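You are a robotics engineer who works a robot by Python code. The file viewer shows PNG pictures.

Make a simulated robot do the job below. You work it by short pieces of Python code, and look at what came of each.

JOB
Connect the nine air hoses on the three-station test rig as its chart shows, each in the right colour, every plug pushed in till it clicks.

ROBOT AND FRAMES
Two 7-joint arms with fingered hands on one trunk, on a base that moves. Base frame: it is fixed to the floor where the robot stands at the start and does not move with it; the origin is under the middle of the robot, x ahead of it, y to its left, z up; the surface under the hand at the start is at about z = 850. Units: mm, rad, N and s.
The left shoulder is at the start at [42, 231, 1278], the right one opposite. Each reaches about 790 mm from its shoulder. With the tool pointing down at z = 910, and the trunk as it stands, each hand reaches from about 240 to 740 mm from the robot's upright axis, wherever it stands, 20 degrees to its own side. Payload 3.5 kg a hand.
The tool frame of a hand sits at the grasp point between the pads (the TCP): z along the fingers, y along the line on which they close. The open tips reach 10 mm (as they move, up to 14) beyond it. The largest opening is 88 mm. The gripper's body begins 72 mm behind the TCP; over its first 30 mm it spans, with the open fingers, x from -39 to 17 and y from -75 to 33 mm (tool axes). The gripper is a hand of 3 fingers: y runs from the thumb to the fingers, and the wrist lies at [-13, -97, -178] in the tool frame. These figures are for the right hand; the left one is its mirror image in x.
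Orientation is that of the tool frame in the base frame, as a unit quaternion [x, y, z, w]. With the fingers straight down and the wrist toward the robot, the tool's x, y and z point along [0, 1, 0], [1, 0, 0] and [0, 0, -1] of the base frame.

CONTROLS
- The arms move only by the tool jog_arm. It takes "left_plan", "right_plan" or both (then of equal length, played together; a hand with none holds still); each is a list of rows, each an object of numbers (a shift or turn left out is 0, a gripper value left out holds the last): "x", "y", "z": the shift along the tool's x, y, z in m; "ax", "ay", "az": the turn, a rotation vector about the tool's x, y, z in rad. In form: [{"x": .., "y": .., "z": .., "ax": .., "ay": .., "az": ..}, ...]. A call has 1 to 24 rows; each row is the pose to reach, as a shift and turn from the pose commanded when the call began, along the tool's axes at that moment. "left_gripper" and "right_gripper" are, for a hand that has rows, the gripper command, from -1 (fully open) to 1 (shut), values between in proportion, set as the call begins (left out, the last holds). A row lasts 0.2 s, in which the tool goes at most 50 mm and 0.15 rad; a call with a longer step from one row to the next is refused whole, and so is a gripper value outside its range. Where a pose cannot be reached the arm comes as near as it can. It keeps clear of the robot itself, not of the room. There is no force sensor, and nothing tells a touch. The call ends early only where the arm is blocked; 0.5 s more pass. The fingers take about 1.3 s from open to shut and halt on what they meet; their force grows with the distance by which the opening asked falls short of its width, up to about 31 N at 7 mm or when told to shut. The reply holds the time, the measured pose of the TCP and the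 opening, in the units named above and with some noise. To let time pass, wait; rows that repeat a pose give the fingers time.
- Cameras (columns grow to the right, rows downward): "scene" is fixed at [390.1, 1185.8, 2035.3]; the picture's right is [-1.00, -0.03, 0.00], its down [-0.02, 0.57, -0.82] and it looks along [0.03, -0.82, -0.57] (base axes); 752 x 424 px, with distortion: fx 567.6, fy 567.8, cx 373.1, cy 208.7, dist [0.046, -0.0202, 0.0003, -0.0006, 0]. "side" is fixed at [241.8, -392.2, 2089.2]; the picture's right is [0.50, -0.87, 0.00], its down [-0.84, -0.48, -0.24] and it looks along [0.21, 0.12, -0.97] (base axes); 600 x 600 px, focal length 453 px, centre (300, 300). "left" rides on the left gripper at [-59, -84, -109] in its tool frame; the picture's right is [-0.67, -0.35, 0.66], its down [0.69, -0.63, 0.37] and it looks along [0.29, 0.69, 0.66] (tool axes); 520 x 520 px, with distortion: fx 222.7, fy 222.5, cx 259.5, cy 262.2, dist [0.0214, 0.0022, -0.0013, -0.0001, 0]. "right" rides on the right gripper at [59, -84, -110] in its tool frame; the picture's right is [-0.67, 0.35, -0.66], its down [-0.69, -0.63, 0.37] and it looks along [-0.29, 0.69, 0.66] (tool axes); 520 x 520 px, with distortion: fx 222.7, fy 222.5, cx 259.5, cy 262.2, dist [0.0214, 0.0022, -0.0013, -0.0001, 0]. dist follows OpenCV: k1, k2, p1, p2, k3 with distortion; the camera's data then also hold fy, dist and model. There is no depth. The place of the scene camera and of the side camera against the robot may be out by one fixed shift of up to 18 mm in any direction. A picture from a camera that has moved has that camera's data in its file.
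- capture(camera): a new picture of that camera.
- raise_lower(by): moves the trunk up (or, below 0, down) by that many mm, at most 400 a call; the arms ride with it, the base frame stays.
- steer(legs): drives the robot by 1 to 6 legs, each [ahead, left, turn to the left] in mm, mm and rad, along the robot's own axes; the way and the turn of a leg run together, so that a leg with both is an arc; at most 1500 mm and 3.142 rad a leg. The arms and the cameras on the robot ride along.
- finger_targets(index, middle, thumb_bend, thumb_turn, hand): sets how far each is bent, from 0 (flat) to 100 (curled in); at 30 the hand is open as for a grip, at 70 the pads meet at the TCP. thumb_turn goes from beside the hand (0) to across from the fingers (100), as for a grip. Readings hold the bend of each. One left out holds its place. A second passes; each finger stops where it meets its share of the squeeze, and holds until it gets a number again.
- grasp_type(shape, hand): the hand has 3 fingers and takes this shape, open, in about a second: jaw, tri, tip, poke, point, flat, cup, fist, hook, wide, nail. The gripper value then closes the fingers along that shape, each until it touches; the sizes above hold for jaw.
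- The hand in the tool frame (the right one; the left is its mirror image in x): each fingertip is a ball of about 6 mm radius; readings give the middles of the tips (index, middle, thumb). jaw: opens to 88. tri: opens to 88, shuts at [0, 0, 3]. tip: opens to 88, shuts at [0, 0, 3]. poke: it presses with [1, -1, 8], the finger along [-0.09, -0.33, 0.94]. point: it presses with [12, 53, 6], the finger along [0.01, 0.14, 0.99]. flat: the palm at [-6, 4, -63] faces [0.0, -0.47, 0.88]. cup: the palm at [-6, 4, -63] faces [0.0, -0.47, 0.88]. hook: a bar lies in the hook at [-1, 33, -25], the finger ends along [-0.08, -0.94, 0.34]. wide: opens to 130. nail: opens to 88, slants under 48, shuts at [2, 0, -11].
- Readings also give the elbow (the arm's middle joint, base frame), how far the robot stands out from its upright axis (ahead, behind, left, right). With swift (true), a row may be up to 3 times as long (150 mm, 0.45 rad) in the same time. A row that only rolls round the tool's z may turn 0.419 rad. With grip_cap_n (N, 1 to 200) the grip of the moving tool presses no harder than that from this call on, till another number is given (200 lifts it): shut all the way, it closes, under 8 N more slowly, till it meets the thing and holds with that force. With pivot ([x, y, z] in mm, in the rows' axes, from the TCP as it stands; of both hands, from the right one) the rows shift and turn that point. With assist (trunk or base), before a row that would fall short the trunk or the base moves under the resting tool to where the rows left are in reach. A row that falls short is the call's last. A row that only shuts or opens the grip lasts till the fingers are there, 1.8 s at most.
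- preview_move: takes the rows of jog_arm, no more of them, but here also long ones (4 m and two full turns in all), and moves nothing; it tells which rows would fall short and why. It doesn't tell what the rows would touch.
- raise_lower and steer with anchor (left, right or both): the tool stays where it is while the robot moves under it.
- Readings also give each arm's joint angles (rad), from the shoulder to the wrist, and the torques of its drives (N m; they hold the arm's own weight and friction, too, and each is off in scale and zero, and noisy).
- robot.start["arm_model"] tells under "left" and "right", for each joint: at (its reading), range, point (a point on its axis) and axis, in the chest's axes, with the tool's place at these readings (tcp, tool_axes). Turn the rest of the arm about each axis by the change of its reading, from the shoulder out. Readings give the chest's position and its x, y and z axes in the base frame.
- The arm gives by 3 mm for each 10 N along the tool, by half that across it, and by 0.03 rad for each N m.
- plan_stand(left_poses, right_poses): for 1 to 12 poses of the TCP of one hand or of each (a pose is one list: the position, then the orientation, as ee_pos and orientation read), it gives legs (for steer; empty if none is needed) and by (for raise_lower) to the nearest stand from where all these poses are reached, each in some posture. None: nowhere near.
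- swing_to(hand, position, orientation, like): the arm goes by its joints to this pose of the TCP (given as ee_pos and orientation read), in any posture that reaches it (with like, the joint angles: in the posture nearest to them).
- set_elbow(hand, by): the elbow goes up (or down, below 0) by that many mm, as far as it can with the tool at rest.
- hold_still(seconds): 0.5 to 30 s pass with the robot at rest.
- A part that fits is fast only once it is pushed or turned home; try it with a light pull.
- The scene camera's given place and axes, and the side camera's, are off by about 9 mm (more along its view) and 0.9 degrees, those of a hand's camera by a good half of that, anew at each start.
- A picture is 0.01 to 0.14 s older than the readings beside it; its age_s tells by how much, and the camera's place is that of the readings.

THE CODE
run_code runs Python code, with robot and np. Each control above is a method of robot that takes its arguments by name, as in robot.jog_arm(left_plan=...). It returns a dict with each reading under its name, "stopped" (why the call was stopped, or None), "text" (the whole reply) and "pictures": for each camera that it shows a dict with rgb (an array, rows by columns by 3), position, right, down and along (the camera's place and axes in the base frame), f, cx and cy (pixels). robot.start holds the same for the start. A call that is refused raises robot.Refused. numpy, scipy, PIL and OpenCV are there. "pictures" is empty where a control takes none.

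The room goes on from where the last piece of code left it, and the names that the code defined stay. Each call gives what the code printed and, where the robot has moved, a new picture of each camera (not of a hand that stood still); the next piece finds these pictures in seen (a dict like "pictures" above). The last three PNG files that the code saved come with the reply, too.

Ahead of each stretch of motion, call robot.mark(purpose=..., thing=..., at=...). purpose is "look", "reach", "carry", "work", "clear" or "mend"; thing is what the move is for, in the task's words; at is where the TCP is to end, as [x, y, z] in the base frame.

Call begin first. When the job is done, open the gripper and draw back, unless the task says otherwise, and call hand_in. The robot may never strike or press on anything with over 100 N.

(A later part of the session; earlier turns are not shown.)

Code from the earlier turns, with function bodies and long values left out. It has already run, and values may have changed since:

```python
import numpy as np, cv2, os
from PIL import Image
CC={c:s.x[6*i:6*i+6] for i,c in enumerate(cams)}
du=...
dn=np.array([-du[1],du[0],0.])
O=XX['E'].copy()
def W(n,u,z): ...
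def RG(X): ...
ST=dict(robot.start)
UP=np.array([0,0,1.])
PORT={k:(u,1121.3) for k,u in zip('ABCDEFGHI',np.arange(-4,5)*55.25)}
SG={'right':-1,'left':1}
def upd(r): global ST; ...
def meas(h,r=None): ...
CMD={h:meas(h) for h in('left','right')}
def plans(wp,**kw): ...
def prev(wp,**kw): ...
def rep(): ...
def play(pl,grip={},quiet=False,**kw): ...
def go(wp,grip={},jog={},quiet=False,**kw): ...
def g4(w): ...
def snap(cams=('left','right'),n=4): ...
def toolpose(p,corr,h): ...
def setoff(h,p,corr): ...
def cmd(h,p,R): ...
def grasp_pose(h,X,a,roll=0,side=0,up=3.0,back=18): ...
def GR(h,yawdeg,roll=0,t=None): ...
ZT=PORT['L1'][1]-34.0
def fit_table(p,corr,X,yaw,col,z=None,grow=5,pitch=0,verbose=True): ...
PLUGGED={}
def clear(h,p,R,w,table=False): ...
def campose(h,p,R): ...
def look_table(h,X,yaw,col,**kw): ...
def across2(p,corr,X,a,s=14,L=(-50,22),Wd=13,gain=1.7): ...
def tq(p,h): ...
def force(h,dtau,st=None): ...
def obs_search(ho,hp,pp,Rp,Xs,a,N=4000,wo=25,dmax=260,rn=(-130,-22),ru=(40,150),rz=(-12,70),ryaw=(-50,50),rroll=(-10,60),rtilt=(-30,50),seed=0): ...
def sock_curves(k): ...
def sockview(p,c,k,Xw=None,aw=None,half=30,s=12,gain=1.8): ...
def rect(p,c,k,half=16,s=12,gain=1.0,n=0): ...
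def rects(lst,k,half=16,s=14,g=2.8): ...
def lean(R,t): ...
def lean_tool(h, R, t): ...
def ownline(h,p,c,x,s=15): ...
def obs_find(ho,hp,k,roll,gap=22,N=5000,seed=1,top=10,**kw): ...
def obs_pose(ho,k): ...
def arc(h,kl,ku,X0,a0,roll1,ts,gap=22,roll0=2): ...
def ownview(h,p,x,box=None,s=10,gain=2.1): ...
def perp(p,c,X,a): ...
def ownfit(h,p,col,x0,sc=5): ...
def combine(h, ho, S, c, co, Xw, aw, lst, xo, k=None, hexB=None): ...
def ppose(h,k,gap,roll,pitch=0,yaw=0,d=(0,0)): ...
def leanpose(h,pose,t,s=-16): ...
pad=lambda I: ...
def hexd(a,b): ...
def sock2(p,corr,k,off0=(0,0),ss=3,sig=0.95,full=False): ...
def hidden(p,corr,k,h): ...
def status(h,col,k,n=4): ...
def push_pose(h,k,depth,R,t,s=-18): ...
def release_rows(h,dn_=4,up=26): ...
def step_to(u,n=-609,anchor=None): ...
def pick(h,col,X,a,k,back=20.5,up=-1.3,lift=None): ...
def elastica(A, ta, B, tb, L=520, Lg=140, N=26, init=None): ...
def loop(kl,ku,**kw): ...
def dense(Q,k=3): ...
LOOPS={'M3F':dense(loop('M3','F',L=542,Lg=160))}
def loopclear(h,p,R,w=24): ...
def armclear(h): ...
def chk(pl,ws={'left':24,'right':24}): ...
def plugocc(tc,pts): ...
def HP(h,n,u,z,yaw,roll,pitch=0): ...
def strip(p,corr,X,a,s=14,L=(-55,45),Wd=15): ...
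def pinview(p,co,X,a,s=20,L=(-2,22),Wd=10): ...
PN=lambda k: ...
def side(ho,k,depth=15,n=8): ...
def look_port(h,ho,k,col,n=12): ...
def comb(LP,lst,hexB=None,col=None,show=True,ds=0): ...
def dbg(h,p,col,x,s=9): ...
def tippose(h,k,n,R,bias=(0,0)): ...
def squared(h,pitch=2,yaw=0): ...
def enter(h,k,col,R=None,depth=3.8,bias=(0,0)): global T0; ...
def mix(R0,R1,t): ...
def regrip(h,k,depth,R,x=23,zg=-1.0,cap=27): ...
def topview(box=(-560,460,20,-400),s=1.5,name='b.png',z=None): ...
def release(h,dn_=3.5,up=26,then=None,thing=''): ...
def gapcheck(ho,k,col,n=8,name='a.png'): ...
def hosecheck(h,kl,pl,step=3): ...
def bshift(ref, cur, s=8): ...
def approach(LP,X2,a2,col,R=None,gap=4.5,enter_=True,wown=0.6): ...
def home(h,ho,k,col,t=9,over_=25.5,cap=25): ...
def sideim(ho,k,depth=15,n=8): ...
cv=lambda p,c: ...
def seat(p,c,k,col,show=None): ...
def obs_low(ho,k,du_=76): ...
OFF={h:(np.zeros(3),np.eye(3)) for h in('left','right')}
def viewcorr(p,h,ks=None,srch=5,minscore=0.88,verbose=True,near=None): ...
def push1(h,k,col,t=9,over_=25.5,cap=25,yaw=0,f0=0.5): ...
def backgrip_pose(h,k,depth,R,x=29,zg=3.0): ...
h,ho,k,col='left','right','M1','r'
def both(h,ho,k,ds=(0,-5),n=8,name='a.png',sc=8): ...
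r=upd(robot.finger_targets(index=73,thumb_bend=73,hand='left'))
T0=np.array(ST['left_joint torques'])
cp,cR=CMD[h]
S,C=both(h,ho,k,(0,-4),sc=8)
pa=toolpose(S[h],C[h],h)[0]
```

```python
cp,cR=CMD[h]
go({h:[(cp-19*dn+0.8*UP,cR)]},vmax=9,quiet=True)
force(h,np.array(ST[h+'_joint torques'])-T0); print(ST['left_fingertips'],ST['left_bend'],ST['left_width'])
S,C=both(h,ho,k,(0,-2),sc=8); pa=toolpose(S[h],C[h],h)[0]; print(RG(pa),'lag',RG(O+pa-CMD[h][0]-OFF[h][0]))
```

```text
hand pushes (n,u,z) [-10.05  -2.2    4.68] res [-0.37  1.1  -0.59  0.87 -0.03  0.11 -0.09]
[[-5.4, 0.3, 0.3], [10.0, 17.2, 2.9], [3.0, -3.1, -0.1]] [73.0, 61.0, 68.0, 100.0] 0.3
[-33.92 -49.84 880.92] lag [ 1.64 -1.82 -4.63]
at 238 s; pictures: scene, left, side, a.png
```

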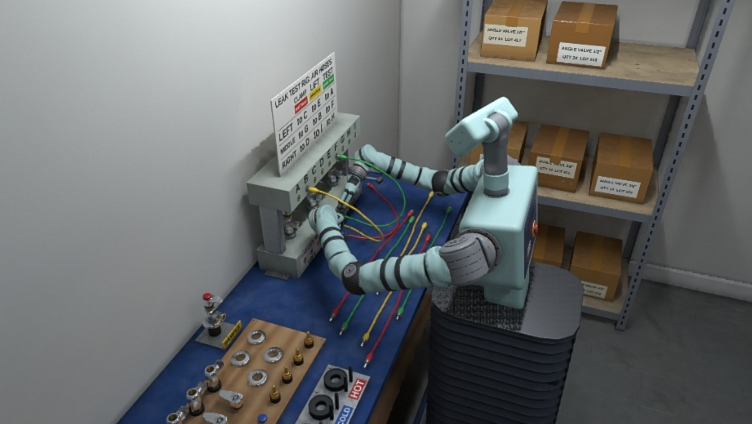

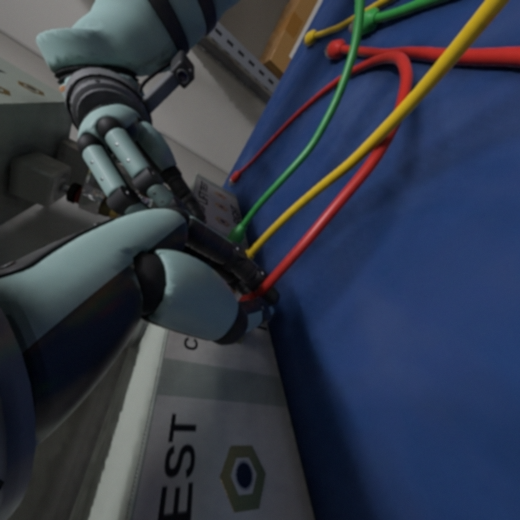

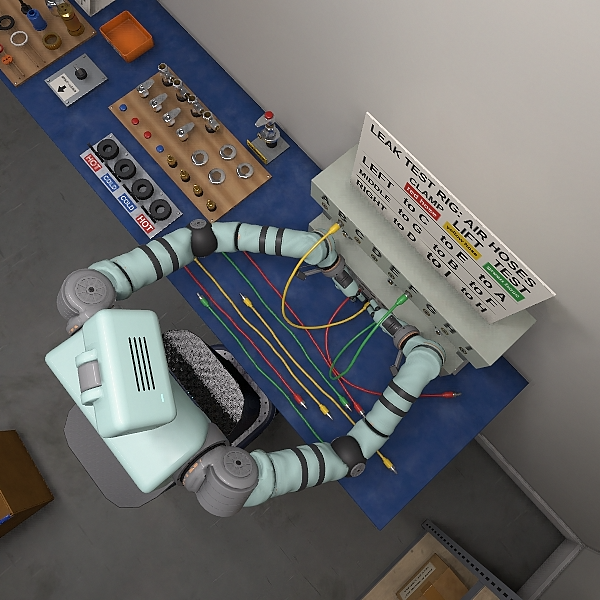

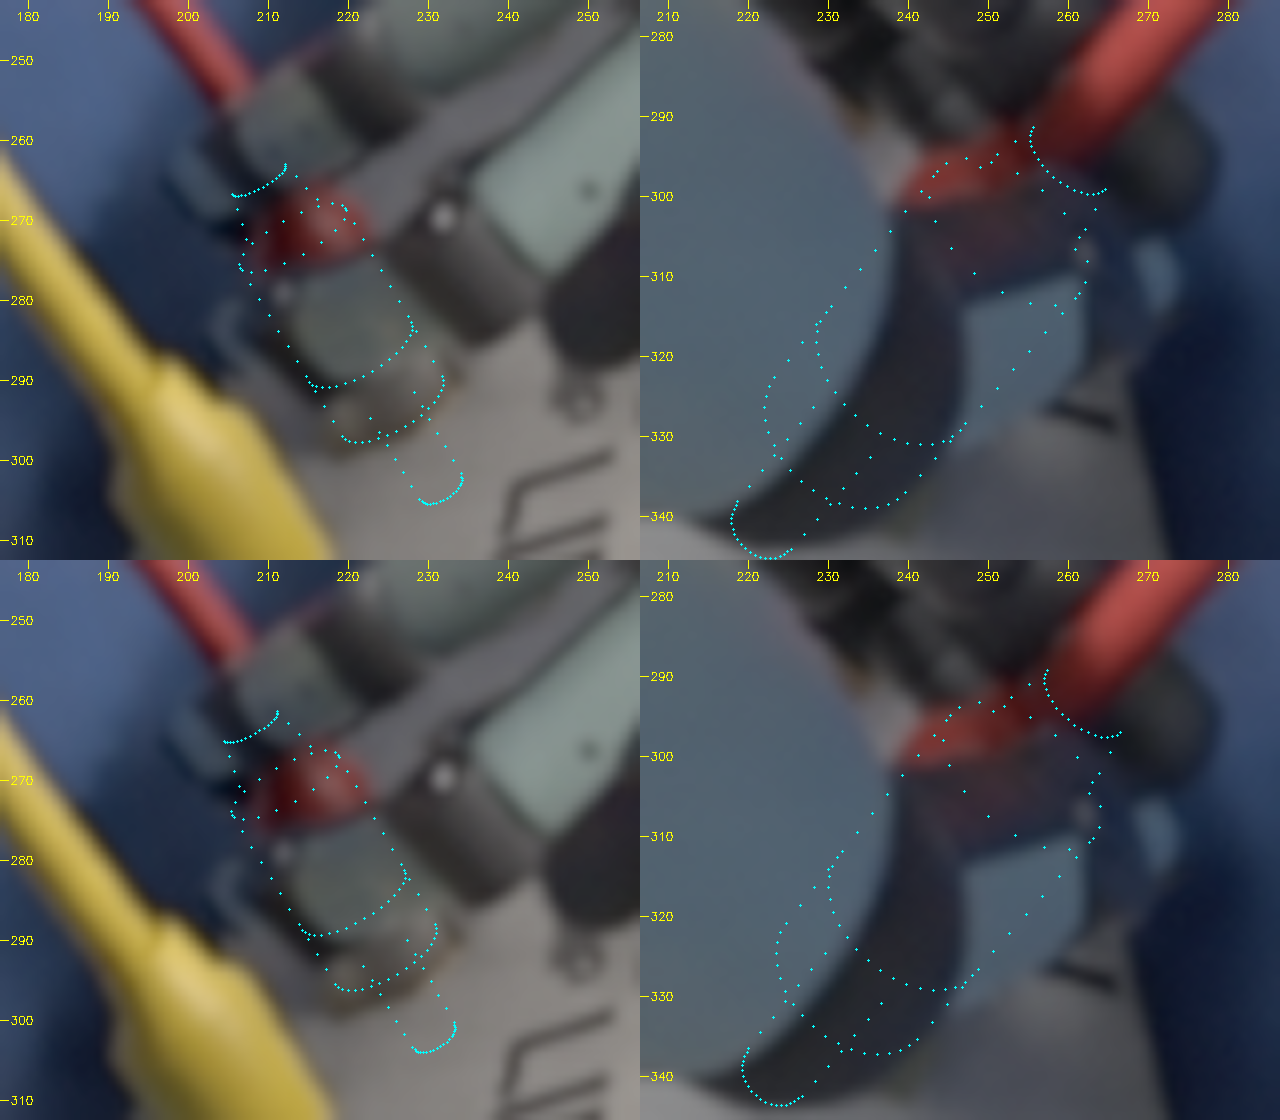

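```python
cp,cR=CMD[h]; p0=cp+1.5*dn; w0=(p0-28*cR[:,2]-2*dn,cR)
robot.mark(purpose='clear',thing='red hose plug in port '+PN(k),at=[float(v) for v in w0[0]])
play({h:[(p0,cR),(p0,cR),(p0,cR),(p0-4*cR[:,2],cR),(p0-18*cR[:,2]-1*dn,cR),w0]},{h:g4(24)},quiet=True)
PLUGGED['M1']='r'; rep(); print(ST['left_fingertips'],ST['left_shape'])
q,co=gapcheck(ho,k,col)
for kk in('M1','M2','M3'): seat(q,co,kk,PLUGGED[kk])
pl_=snap((h,),8)[h]; cl,_=viewcorr(pl_,h,near=k); seat(pl_,cl,'M1','r')
P=topview()
```

```text
left nuz [-42.5 -53.4 909.4] err [-0.9  1.4 -2.2] rot(mrad) [0. 2. 1.] w 24.0 q [1.241, 0.356, -0.878, 1.218, 1.742, -1.077, -0.478] elbow [-254. -401. 1039.]
right nuz [-28.9  29.  935.8] err [-0.9  1.   1.5] rot(mrad) [ 5. -0. -0.] w 22.9 q [0.822, 0.637, -0.169, 1.325, 2.189, -1.67, -0.932] elbow [-330.  236.  984.]
clock 239.3 chest [-590.9 -145.7 1152.3]
[[-5.3, 18.1, 4.2], [10.0, 17.2, 2.9], [-0.2, -18.9, 3.5]] jaw
M1 right shoulder n -0.83 lat [-0.3  0.6] [-0.1 -0.1] dist 241.0 behind 25.0 rms 0.53
M2 right shoulder n -0.41 lat [-0.9  0.8] [0.1 0.8] dist 204.0 behind 30.0 rms 0.98
M3 right shoulder n 0.27 lat [ 0.7 -0.8] [-5.8  1.7] dist 173.0 behind 37.0 rms 1.27
left sock {'H': 0.97, 'I': 0.97, 'L3': 0.98, 'R2': 0.95, 'R3': 0.95} shift [-0.09  0.16  0.66] [ 1.54 -0.26  1.27] res 1.1
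M1 left shoulder n -19.61 lat [-0.8 -1.7] [-3.8  2. ] dist 185.0 behind 40.0 rms 1.79
at 239 s; pictures: scene, left, side, a.png, b.png
```

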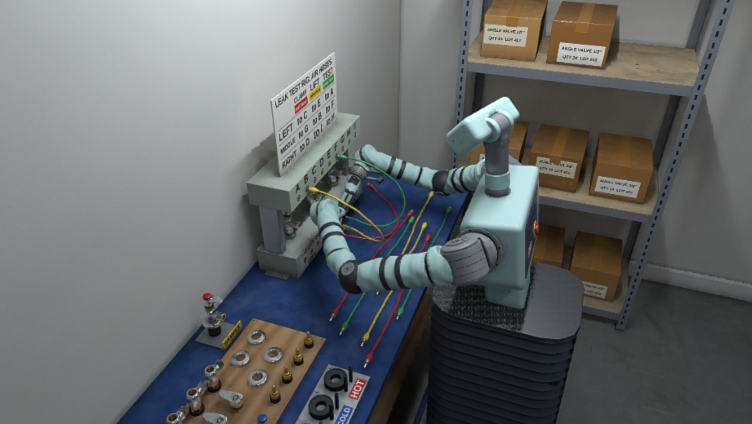

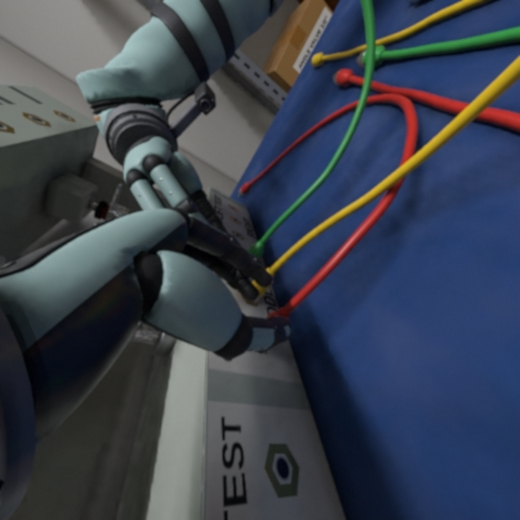

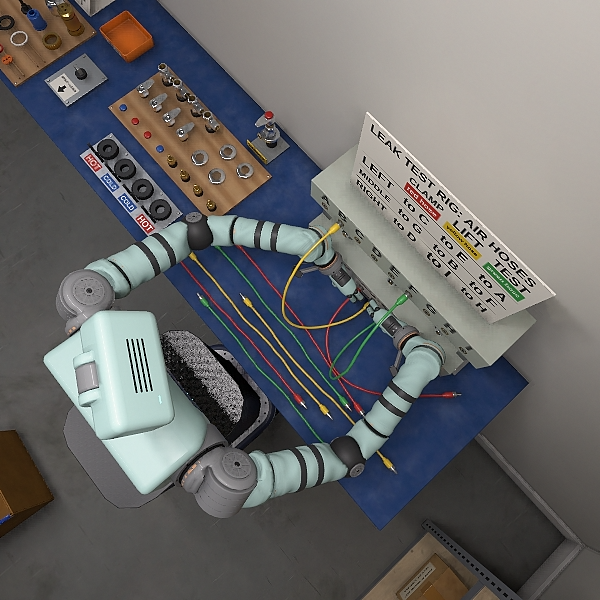

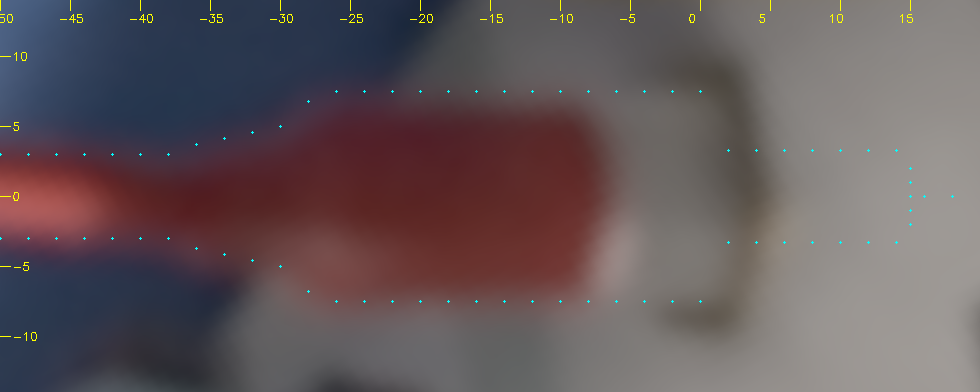

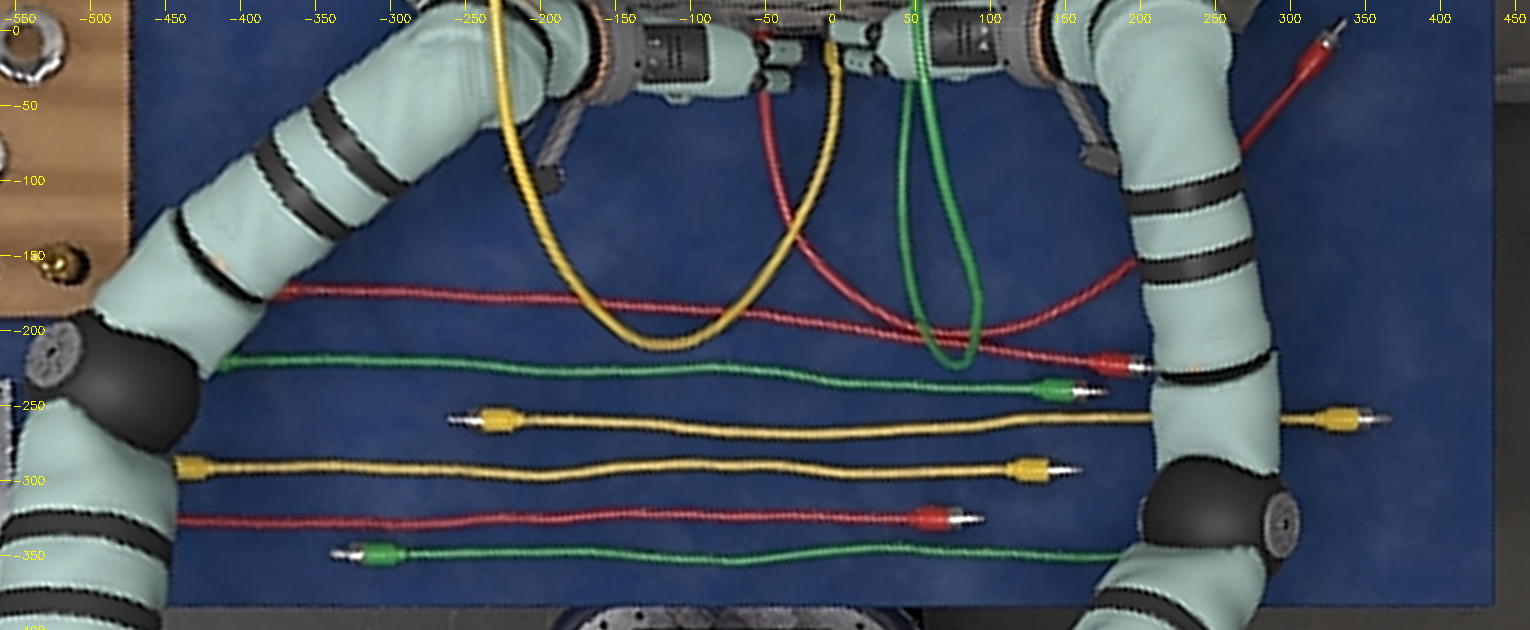

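```python
f=fit_table(P,CC['side'],W(0,328,ZT+7),np.radians(-41),'r'); print(RG(f[0]),np.degrees(np.arctan2(-f[1]@du,f[1]@dn)))
Image.fromarray(f[2]).save('a.png')
Rl=GR('left',-12,34,15)
wp={'left':[(W(-62,-130,935),GR('left',0,16,14)),(W(-80,-235,1030),GR('left',-4,22,16)),(W(-85,-240,1150),GR('left',-8,30,16)),(W(-62,-165,1195),Rl)],
    'right':[(W(-42,70,945),GR('right',6,20,20)),(W(-62,135,945),GR('right',-12,12,14))]}
pl=plans(wp,vmax=40); chk(pl); prev(wp,vmax=40); print(armclear('left'),armclear('right'))
```

```text
plug [ -7.69 326.24] yaw deg -38.0 rms 3.37
[ -7.69 326.24 859.82] -38.044731221904634
left least clearance ((19.0, 'plugM1', 'f'), 0) of 13
right least clearance ((20.3, 'base', 'f'), 0) of 13
hand gap 55.0
left loops ((16, 'M2B', 'w'), 0)
right loops ((33, 'M3F', 't'), 0)
13 every row is in reach
left fingertips at the last pose, as now bent (base frame): [[574.0, -270.0, 1201.0], [588.0, -274.0, 1204.0], [595.0, -244.0, 1182.0]]
right fingertips at the last pose, as now bent (base frame): [[495.0, -521.0, 945.0], [507.0, -530.0, 948.0], [481.0, -554.0, 940.0]]
[(11, 'M2B'), (199, 'M3F')] [(100, 'M3F'), (208, 'M2B')]
at 239 s; pictures: scene, side, a.png
```

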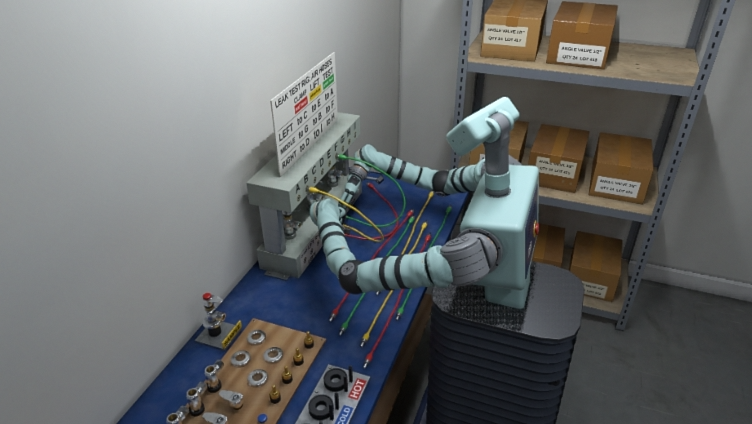

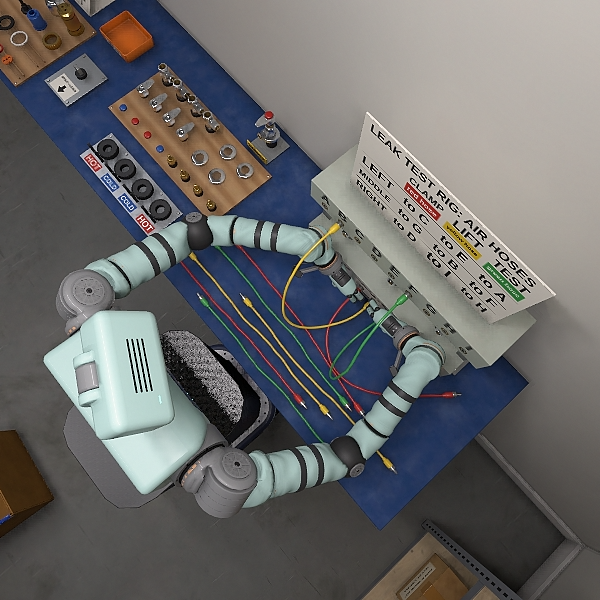

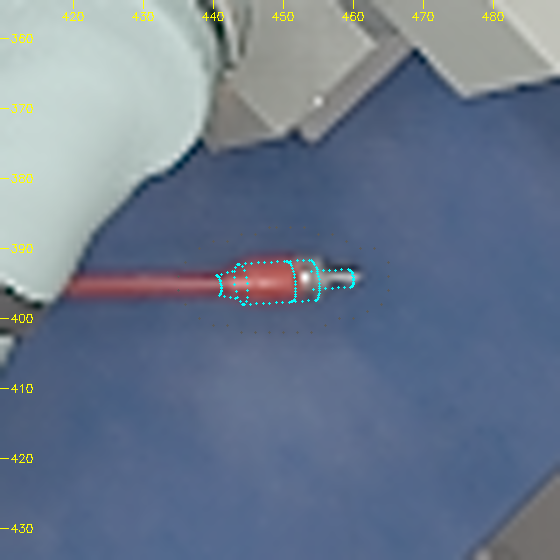

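```python
Xf,af=f[0],f[1]
robot.mark(purpose='reach',thing='free plug of the red hose in MIDDLE CLAMP',at=[float(v) for v in wp['right'][-1][0]])
play(pl,{'right':g4(21.5)})
def armclear_shift(h,du_):
    p,R=meas(h); wr=RG(p+R@np.array([13*SG[h],-97,-178.])); el=RG(ST[h+'_elbow']); P_=wr+np.linspace(0,1,15)[:,None]*(el-wr); out=[]
    for d in np.linspace(0,du_,8):
        out.append((round(d),min((round(float(np.linalg.norm((P_+[0,d,0])[:,None]-L[None],axis=2).min()-48)),nm) for nm,L in LOOPS.items()),loopclear(h,p+d*du,R)[0],clear(h,p+d*du,R,24)[0]))
    for o in out: print(h,o)
armclear_shift('left',175); armclear_shift('right',175)
```

```text
left nuz [ -62.9 -161.7 1196. ] err [-0.9  3.3  1. ] rot(mrad) [-1. -2.  0.] w 24.0 q [1.417, 0.731, -0.529, 1.377, 2.478, -1.377, -0.524] elbow [-255. -494. 1138.]
right nuz [-62.8 134.6 946.1] err [-0.8 -0.4  1.1] rot(mrad) [5. 1. 2.] w 22.5 q [0.646, 0.897, -0.093, 1.585, 2.075, -1.602, -0.613] elbow [-390.  305. 1001.]
clock 242.3 chest [-590.8 -145.7 1151.8]
left (0, (195, 'M2B'), (55, 'M2B', 't'), (54.0, 'beam', 't'))
left (25, (178, 'M2B'), (56, 'M2B', 't'), (54.0, 'beam', 't'))
left (50, (161, 'M2B'), (65, 'M2B', 't'), (54.0, 'beam', 't'))
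left (75, (145, 'M2B'), (77, 'M2B', 't'), (54.0, 'beam', 't'))
left (100, (130, 'M2B'), (93, 'M2B', 't'), (54.0, 'beam', 't'))
left (125, (116, 'M2B'), (99, 'M2B', 'c'), (54.0, 'beam', 't'))
left (150, (103, 'M2B'), (88, 'M3F', 'f'), (54.0, 'beam', 't'))
left (175, (92, 'M2B'), (74, 'M3F', 't'), (54.0, 'beam', 't'))
right (0, (155, 'M3F'), (82, 'M3F', 'f'), (47.6, 'base', 'f'))
right (25, (180, 'M3F'), (102, 'M3F', 'f'), (47.6, 'base', 'f'))
right (50, (204, 'M3F'), (124, 'M3F', 'f'), (47.6, 'base', 'f'))
right (75, (229, 'M3F'), (146, 'M3F', 'f'), (47.6, 'base', 'f'))
right (100, (254, 'M3F'), (170, 'M3F', 'f'), (47.6, 'base', 'f'))
right (125, (279, 'M3F'), (193, 'M3F', 'f'), (47.6, 'base', 'f'))
right (150, (304, 'M3F'), (216, 'M3F', 'f'), (47.6, 'base', 'f'))
right (175, (329, 'M3F'), (240, 'M3F', 'f'), (52.9, 'base', 'f'))
at 242 s; pictures: scene, right, left, side
```

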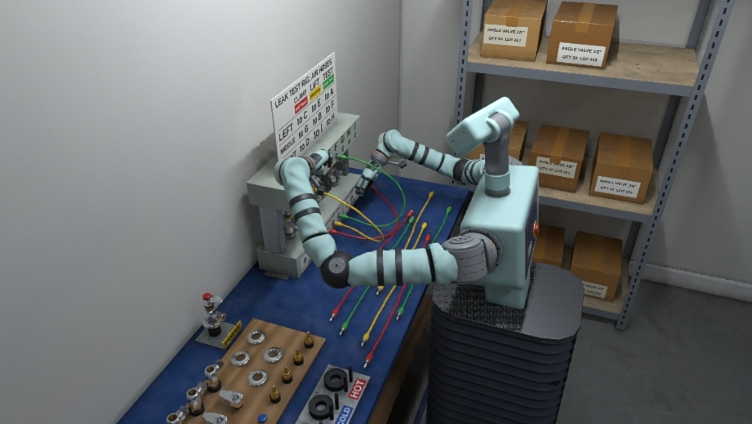

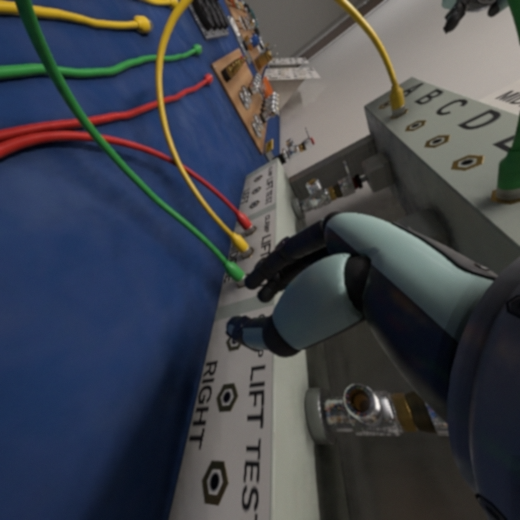

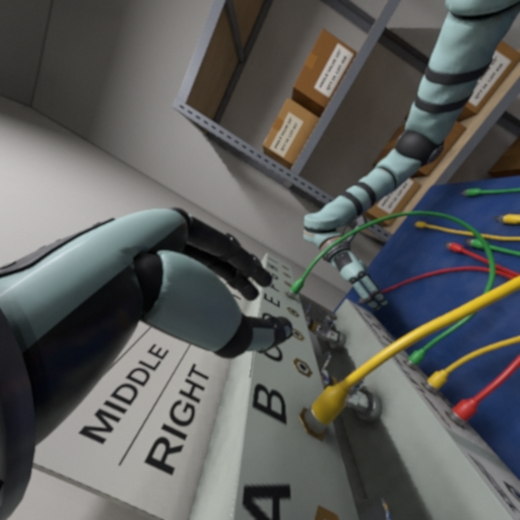

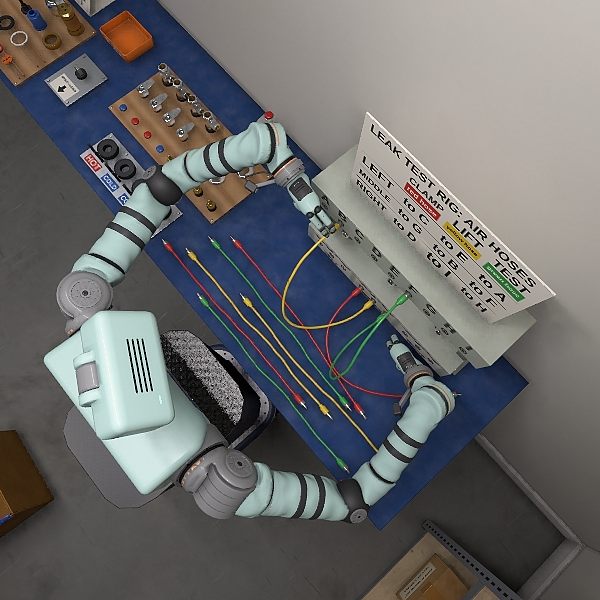

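```python
S=snap(('left','right'),10)
for g in S:
    c,_=viewcorr(S[g],g)
    for kk in (('B','M1','M2','M3') if g=='left' else ('B','M1','M2','M3')): seat(S[g],c,kk,PLUGGED[kk])
    if g=='left': Image.fromarray(np.vstack([across2(S[g],c,W(0,*PORT[kk]),dn,s=14,L=(-50,20),Wd=14) for kk in('B','M1')])).save('a.png')
robot.mark(purpose='reach',thing='free plug of the red hose in MIDDLE CLAMP',at=[float(v) for v in meas('right')[0]+175*du])
step_to(30,n=-608); rep()
```

```text
left sock {'C': 0.97, 'E': 0.99} shift [0.15 0.44 0.47] [0.37 1.17 0.72] res 0.3
B left shoulder n -0.67 lat [ 0.8 -0.8] [2. 1.] dist 201.0 behind 36.0 rms 1.12
M1 left shoulder n -0.26 lat [0.5 0.3] [-0.6 -0.5] dist 433.0 behind 16.0 rms 0.54
M2 left shoulder n 0.39 lat [1.  0.6] [-1.4  1.4] dist 462.0 behind 15.0 rms 0.66
M3 left shoulder n -0.95 lat [0.7 0.9] [-1.1  0.3] dist 494.0 behind 14.0 rms 0.57
right sock {'C': 0.97, 'D': 0.97, 'E': 0.95, 'L2': 0.99, 'L3': 0.99, 'R2': 0.97, 'R3': 0.97} shift [ 0.63 -0.45 -0.2 ] [ 0.75 -1.55  0.87] res 1.2
B right shoulder n -1.06 lat [-0.1  0.4] [-1.1  0.7] dist 426.0 behind 22.0 rms 0.62
M1 right shoulder n -1.19 lat [-0.8  1.8] [-0.2  1.3] dist 337.0 behind 29.0 rms 0.7
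M2 right shoulder n -1.58 lat [-0.4  1.7] [2.9 0.1] dist 301.0 behind 33.0 rms 0.83
M3 right shoulder n -1.37 lat [-0.4  0.6] [-0.7 -0.2] dist 269.0 behind 37.0 rms 0.65
base [-609.7   27.     0. ] -0.0029 L [ -65.   15. 1196.] R [-67. 311. 945.]
left nuz [ -64.6   14.8 1196.3] err [0. 0. 0.] rot(mrad) [0. 0. 0.] w 24.0 q [1.414, 0.731, -0.527, 1.379, 2.477, -1.375, -0.525] elbow [-254. -322. 1139.]
right nuz [-66.5 311.5 944.8] err [0. 0. 0.] rot(mrad) [0. 0. 0.] w 22.5 q [0.646, 0.897, -0.093, 1.585, 2.077, -1.602, -0.613] elbow [-393.  482. 1001.]
clock 244.3 chest [-594.3   27.2 1151.7]
at 244 s; pictures: scene, right, left, side, a.png
```

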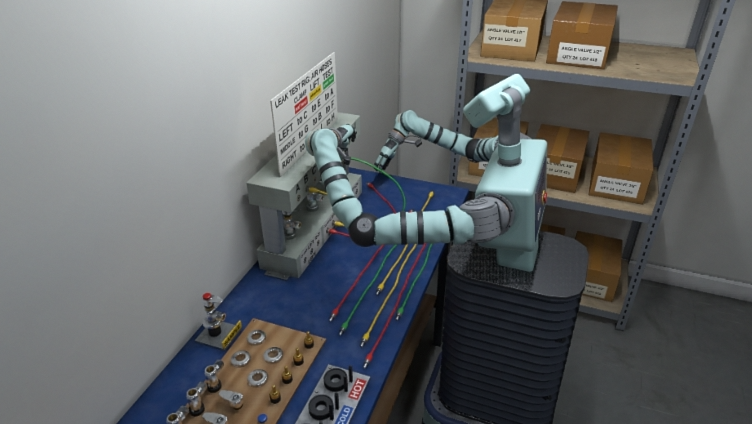

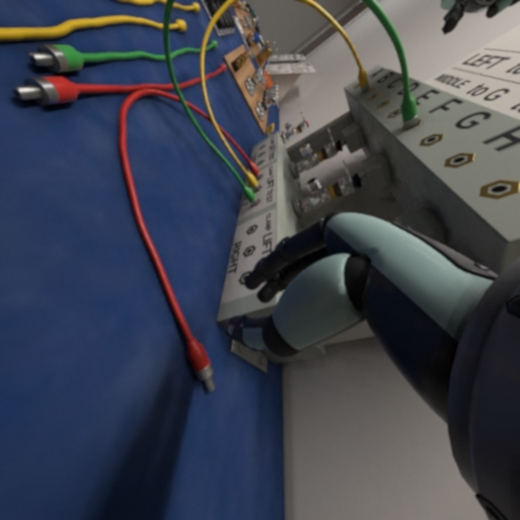

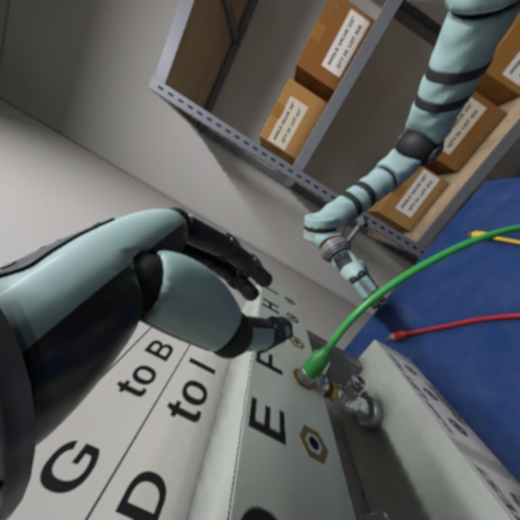

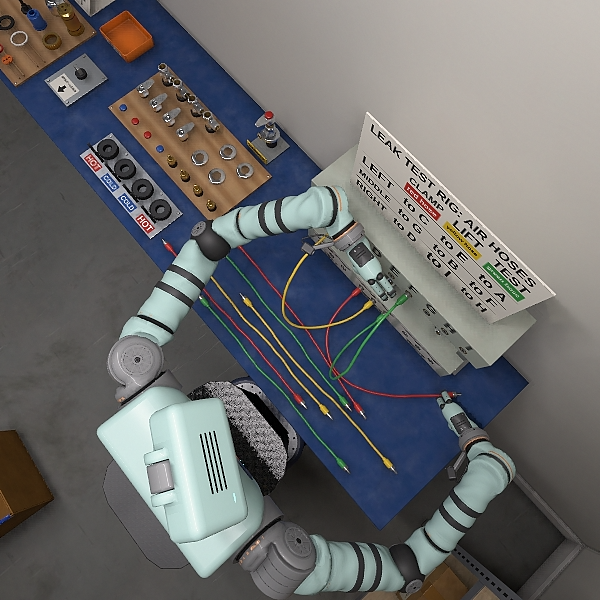

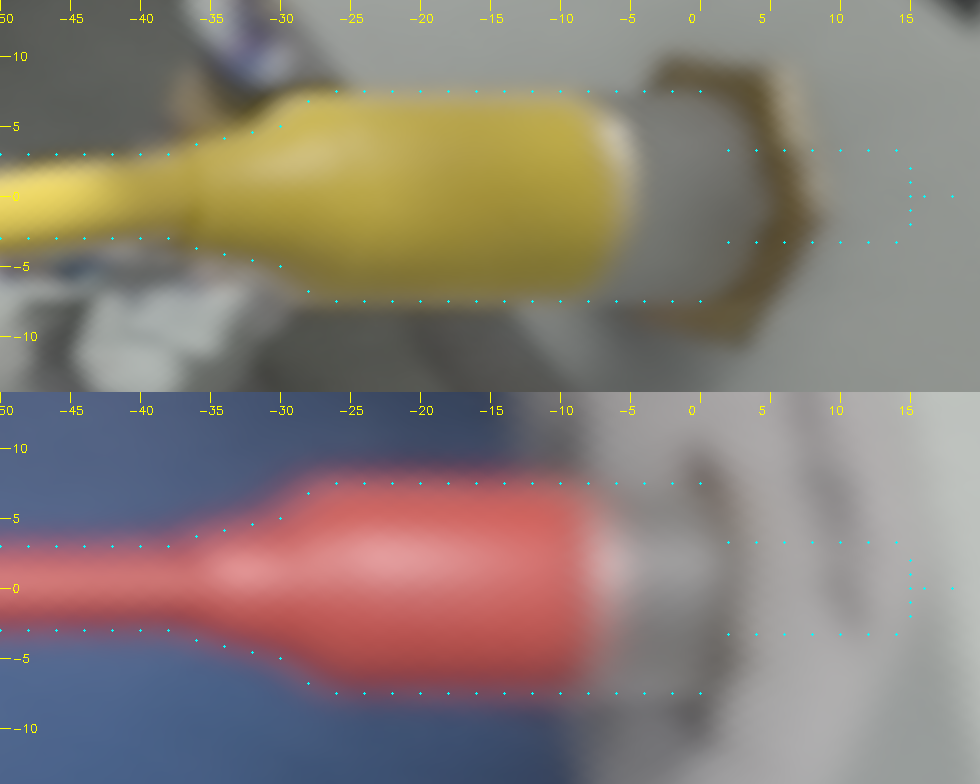

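```python
h,ho,k,col='right','left','G','r'
f,p,c,im=look_table(h,Xf,np.radians(-38),col); Image.fromarray(im).save('a.png'); Xf,af=f[0],f[1]
pl_=snap((ho,),6)[ho]; cl,_=viewcorr(pl_,ho,near='G'); setoff(ho,pl_,cl); seat(pl_,cl,'F','g')
def obs_up(ho,k,du_=84,dz=29,n=-31,yaw=12,roll=34,tilt=15):
    u,z=PORT[k]; return W(n,u-SG[ho]*du_,z+dz),GR(ho,-yaw*SG[ho],roll,tilt)
def los(ho,po,Ro,k):
    # least distance of the sight lines (camera to the pin and socket) from seated plugs and loops
    tc=RG(campose(ho,po,Ro)[1]); out=[]
    for n_ in(0,-15,-30,-45):
        T=np.r_[n_,PORT[k]]; L=tc+np.linspace(0,1,120)[:,None]*(T-tc); best=(99,'')
        for kk in PLUGGED:
            Q=np.array([[s_,*PORT[kk]] for s_ in np.arange(-30,0,3.)]); best=min(best,(round(float(np.linalg.norm(L[:,None]-Q[None],axis=2).min()-7.5),1),kk))
        for nm,Q in LOOPS.items(): best=min(best,(round(float(np.linalg.norm(L[:,None]-Q[None],axis=2).min()-3),1),nm))
        out.append(best)
    return out
for kw in({},dict(dz=36),dict(du_=90,dz=33)):
    po,Ro=obs_up(ho,k,**kw); print(kw,clear(ho,po,Ro,24)[:3],loopclear(ho,po,Ro)[:2],los(ho,po,Ro,k),RG(campose(ho,po,Ro)[1]).round())
gp,gR=grasp_pose(h,Xf,af,roll=2,side=0,up=-0.6,back=22); print(clear(h,gp,gR,22)[:3])
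```

```text
right sock {'C': 0.96, 'D': 0.95, 'G': 0.96, 'H': 0.93, 'I': 0.89, 'R1': 0.98, 'R2': 0.98} shift [-0.    0.24  0.39] [-0.26  0.97  0.27] res 2.6
right actual [-66.09 311.36 946.08] off [ 0.44 -0.1   1.28] [-1.31  0.56 -2.77]
plug [ -5.93 327.91] yaw deg -35.8 rms 1.0
left sock {'E': 0.97, 'I': 0.99, 'R1': 0.98, 'R3': 0.98} shift [0.37 2.07 1.25] [0.86 0.65 1.6 ] res 0.5
left actual [ -63.72   15.6  1196.84] off [0.84 0.8  0.54] [ 1.67  0.06 -0.85]
F left shoulder n -1.42 lat [0.1 0.3] [0.  1.3] dist 231.0 behind 31.0 rms 0.63
{} [(19.1, 'beam', 'f'), (23.7, 'plugF', 'f'), (40.7, 'chart', 'w')] [(29, 'M3F', 'f'), (59, 'M2B', 'c')] [(6.6, 'F'), (6.7, 'F'), (11.4, 'M3F'), (12.0, 'M3F')] [ -86. -104. 1179.]
{'dz': 36} [(19.1, 'beam', 'f'), (30.5, 'plugF', 'f'), (40.7, 'chart', 'w')] [(36, 'M3F', 'f'), (65, 'M2B', 'c')] [(8.2, 'F'), (8.3, 'F'), (12.8, 'F'), (13.6, 'M3F')] [ -86. -104. 1186.]
{'du_': 90, 'dz': 33} [(19.1, 'beam', 'f'), (29.1, 'plugF', 'f'), (40.7, 'chart', 'w')] [(35, 'M3F', 'f'), (59, 'M2B', 'c')] [(7.2, 'F'), (7.2, 'F'), (11.9, 'F'), (12.6, 'M3F')] [ -86. -110. 1183.]
[(17.2, 'base', 'f'), (53.0, 'colR', 'p'), (109.6, 'valve170', 'p')]
at 244 s; pictures: a.png
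```

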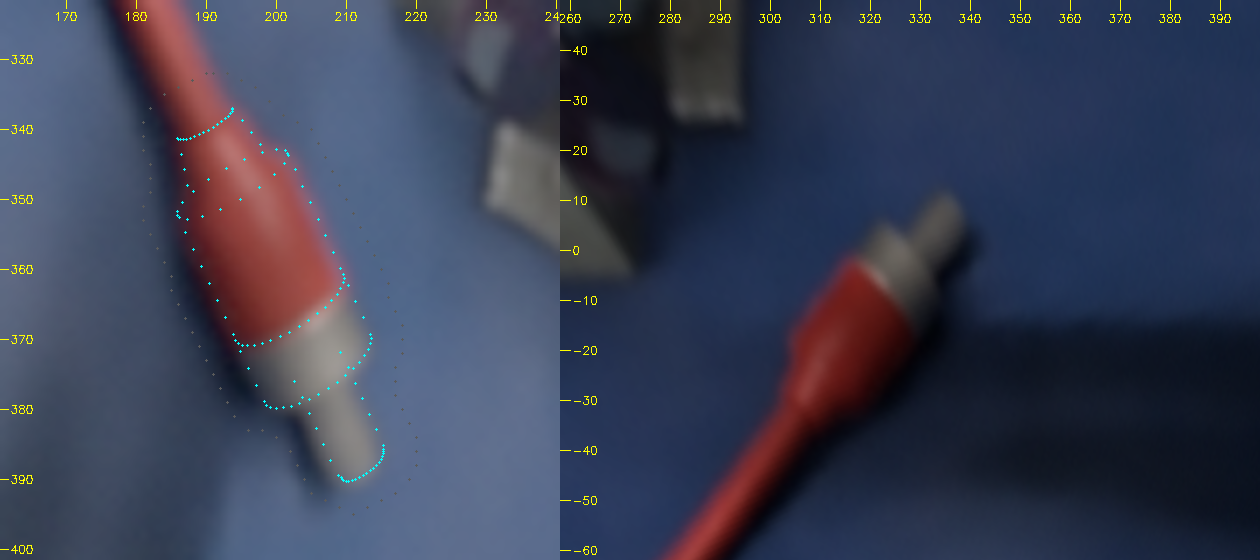

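```python
po,Ro=obs_up(ho,k,dz=33)
wp={h:[cmd(h,gp+28*UP,gR)],ho:[cmd(ho,po,Ro)]}
pl=plans(wp,vmax=30); chk(pl)
robot.mark(purpose='reach',thing='free plug of the red hose in MIDDLE CLAMP',at=[float(v) for v in gp])
play(pl)
f,p,c,im=look_table(h,Xf,np.radians(-36),col); Image.fromarray(im).save('a.png')
```

```text
right least clearance ((16.9, 'base', 'f'), 5) of 6
left least clearance ((19.9, 'beam', 'f'), 5) of 6
hand gap 307.7
right loops ((232, 'M3F', 'f'), 3)
left loops ((33, 'M3F', 'f'), 5)
left nuz [ -31.4   25.  1154.1] err [ 0.4 -0.2 -0.8] rot(mrad) [ 1.  1. -4.] w 24.0 q [1.389, 0.635, -0.534, 1.232, 2.45, -1.401, -0.651] elbow [-246. -297. 1121.]
right nuz [-22.5 317.5 887.6] err [1.7 2.4 1.7] rot(mrad) [-1.  3. -1.] w 22.5 q [0.798, 0.841, -0.297, 1.344, 1.822, -1.532, -0.257] elbow [-353.  456. 1008.]
clock 246.5 chest [-594.    26.6 1151.7]
right sock {'L2': 0.98, 'R1': 0.97, 'R2': 0.97, 'R3': 0.97} shift [-0.12  0.25 -0.91] [ 0.17 -1.48 -1.33] res 0.7
right actual [-23.3  317.63 887.45] off [0.9  2.52 1.5 ] [-1.5   3.28  0.48]
plug [ -4.81 327.44] yaw deg -35.3 rms 1.45
at 247 s; pictures: scene, right, left, side, a.png
```

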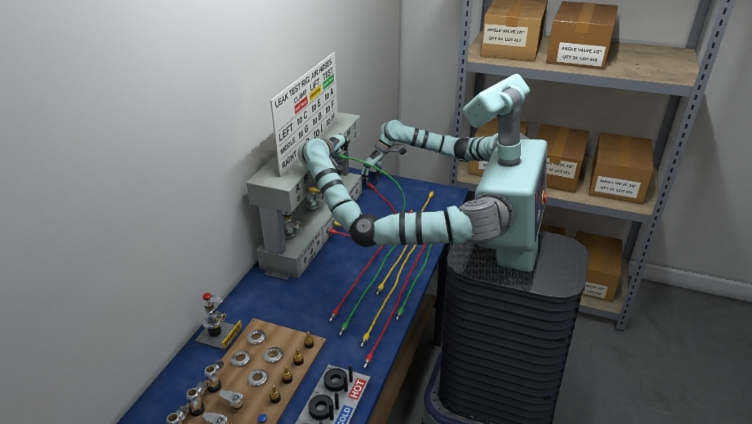

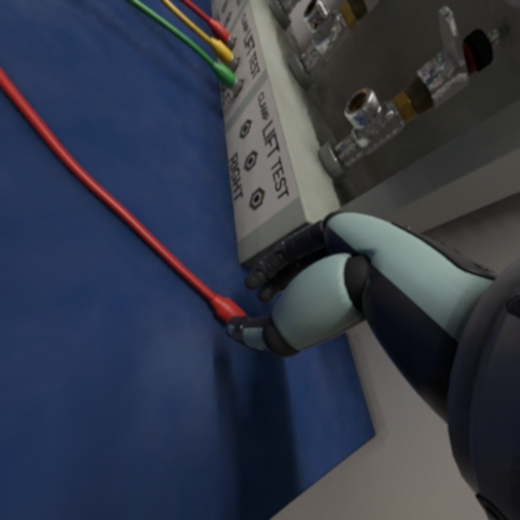

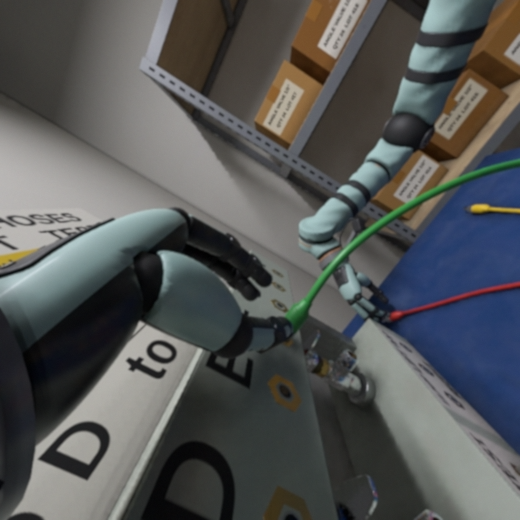

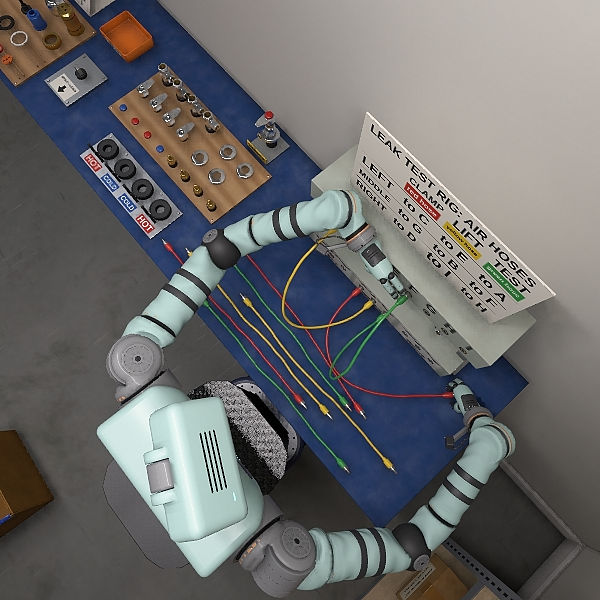

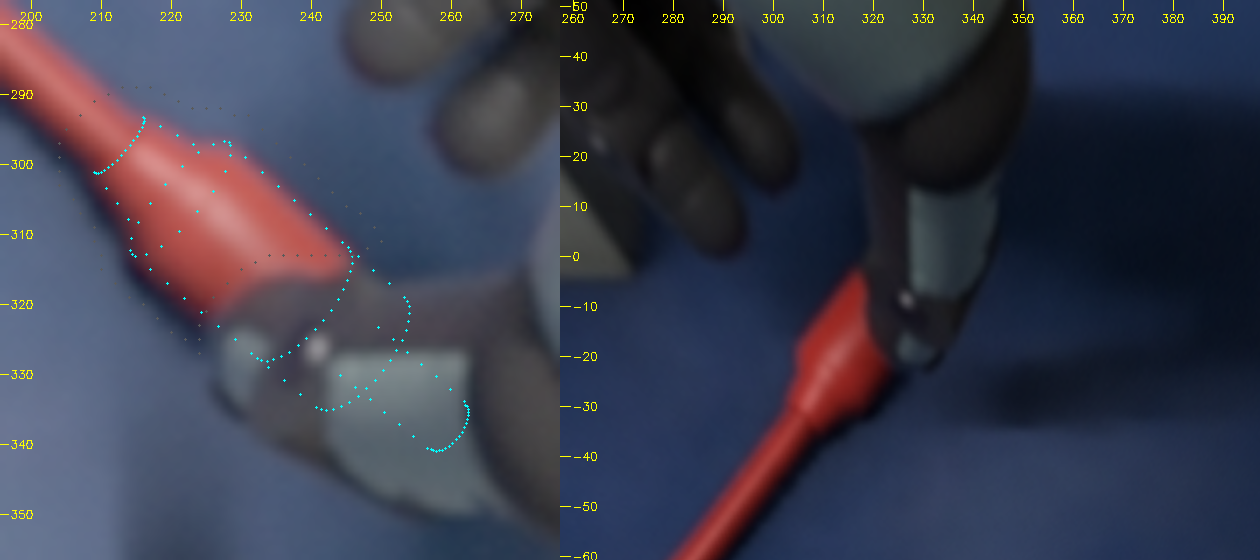

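```python
x=pick(h,col,f[0],f[1],k,back=22); print(x)
```

```text
right sock {'R1': 0.95, 'R2': 0.95, 'R3': 0.95} shift [-1.06 -0.24  0.12] [ 1.92 -0.72 -0.12] res 0.1
right actual [-23.02 312.05 859.9 ] off [ 0.62 -0.12  2.88] [-0.98  5.85 -4.89]
right shoulder [-23.1   -0.34   0.17] pitch,yaw [-0.88  1.52] +- [1.25 0.88] at s=-18 [-5.11 -0.82  0.45] rms 0.62
tips [[4.9, 17.5, 2.8], [-11.0, 16.9, 3.3], [-0.7, -18.6, 1.6]]
t 248.9 w 8.4 [[6.2, 7.8, 3.5], [-9.4, 9.6, 3.2], [-0.6, -13.5, 3.2]]
right shoulder [-23.68  -2.99   2.15] pitch,yaw [ 3.74 -2.09] +- [0.8 0.6] at s=-18 [-5.73 -2.33  0.98] rms 0.69
[-23.68  -2.99   2.15   0.07  -0.04]
at 249 s; pictures: scene, right, side, a.png, t.png
```

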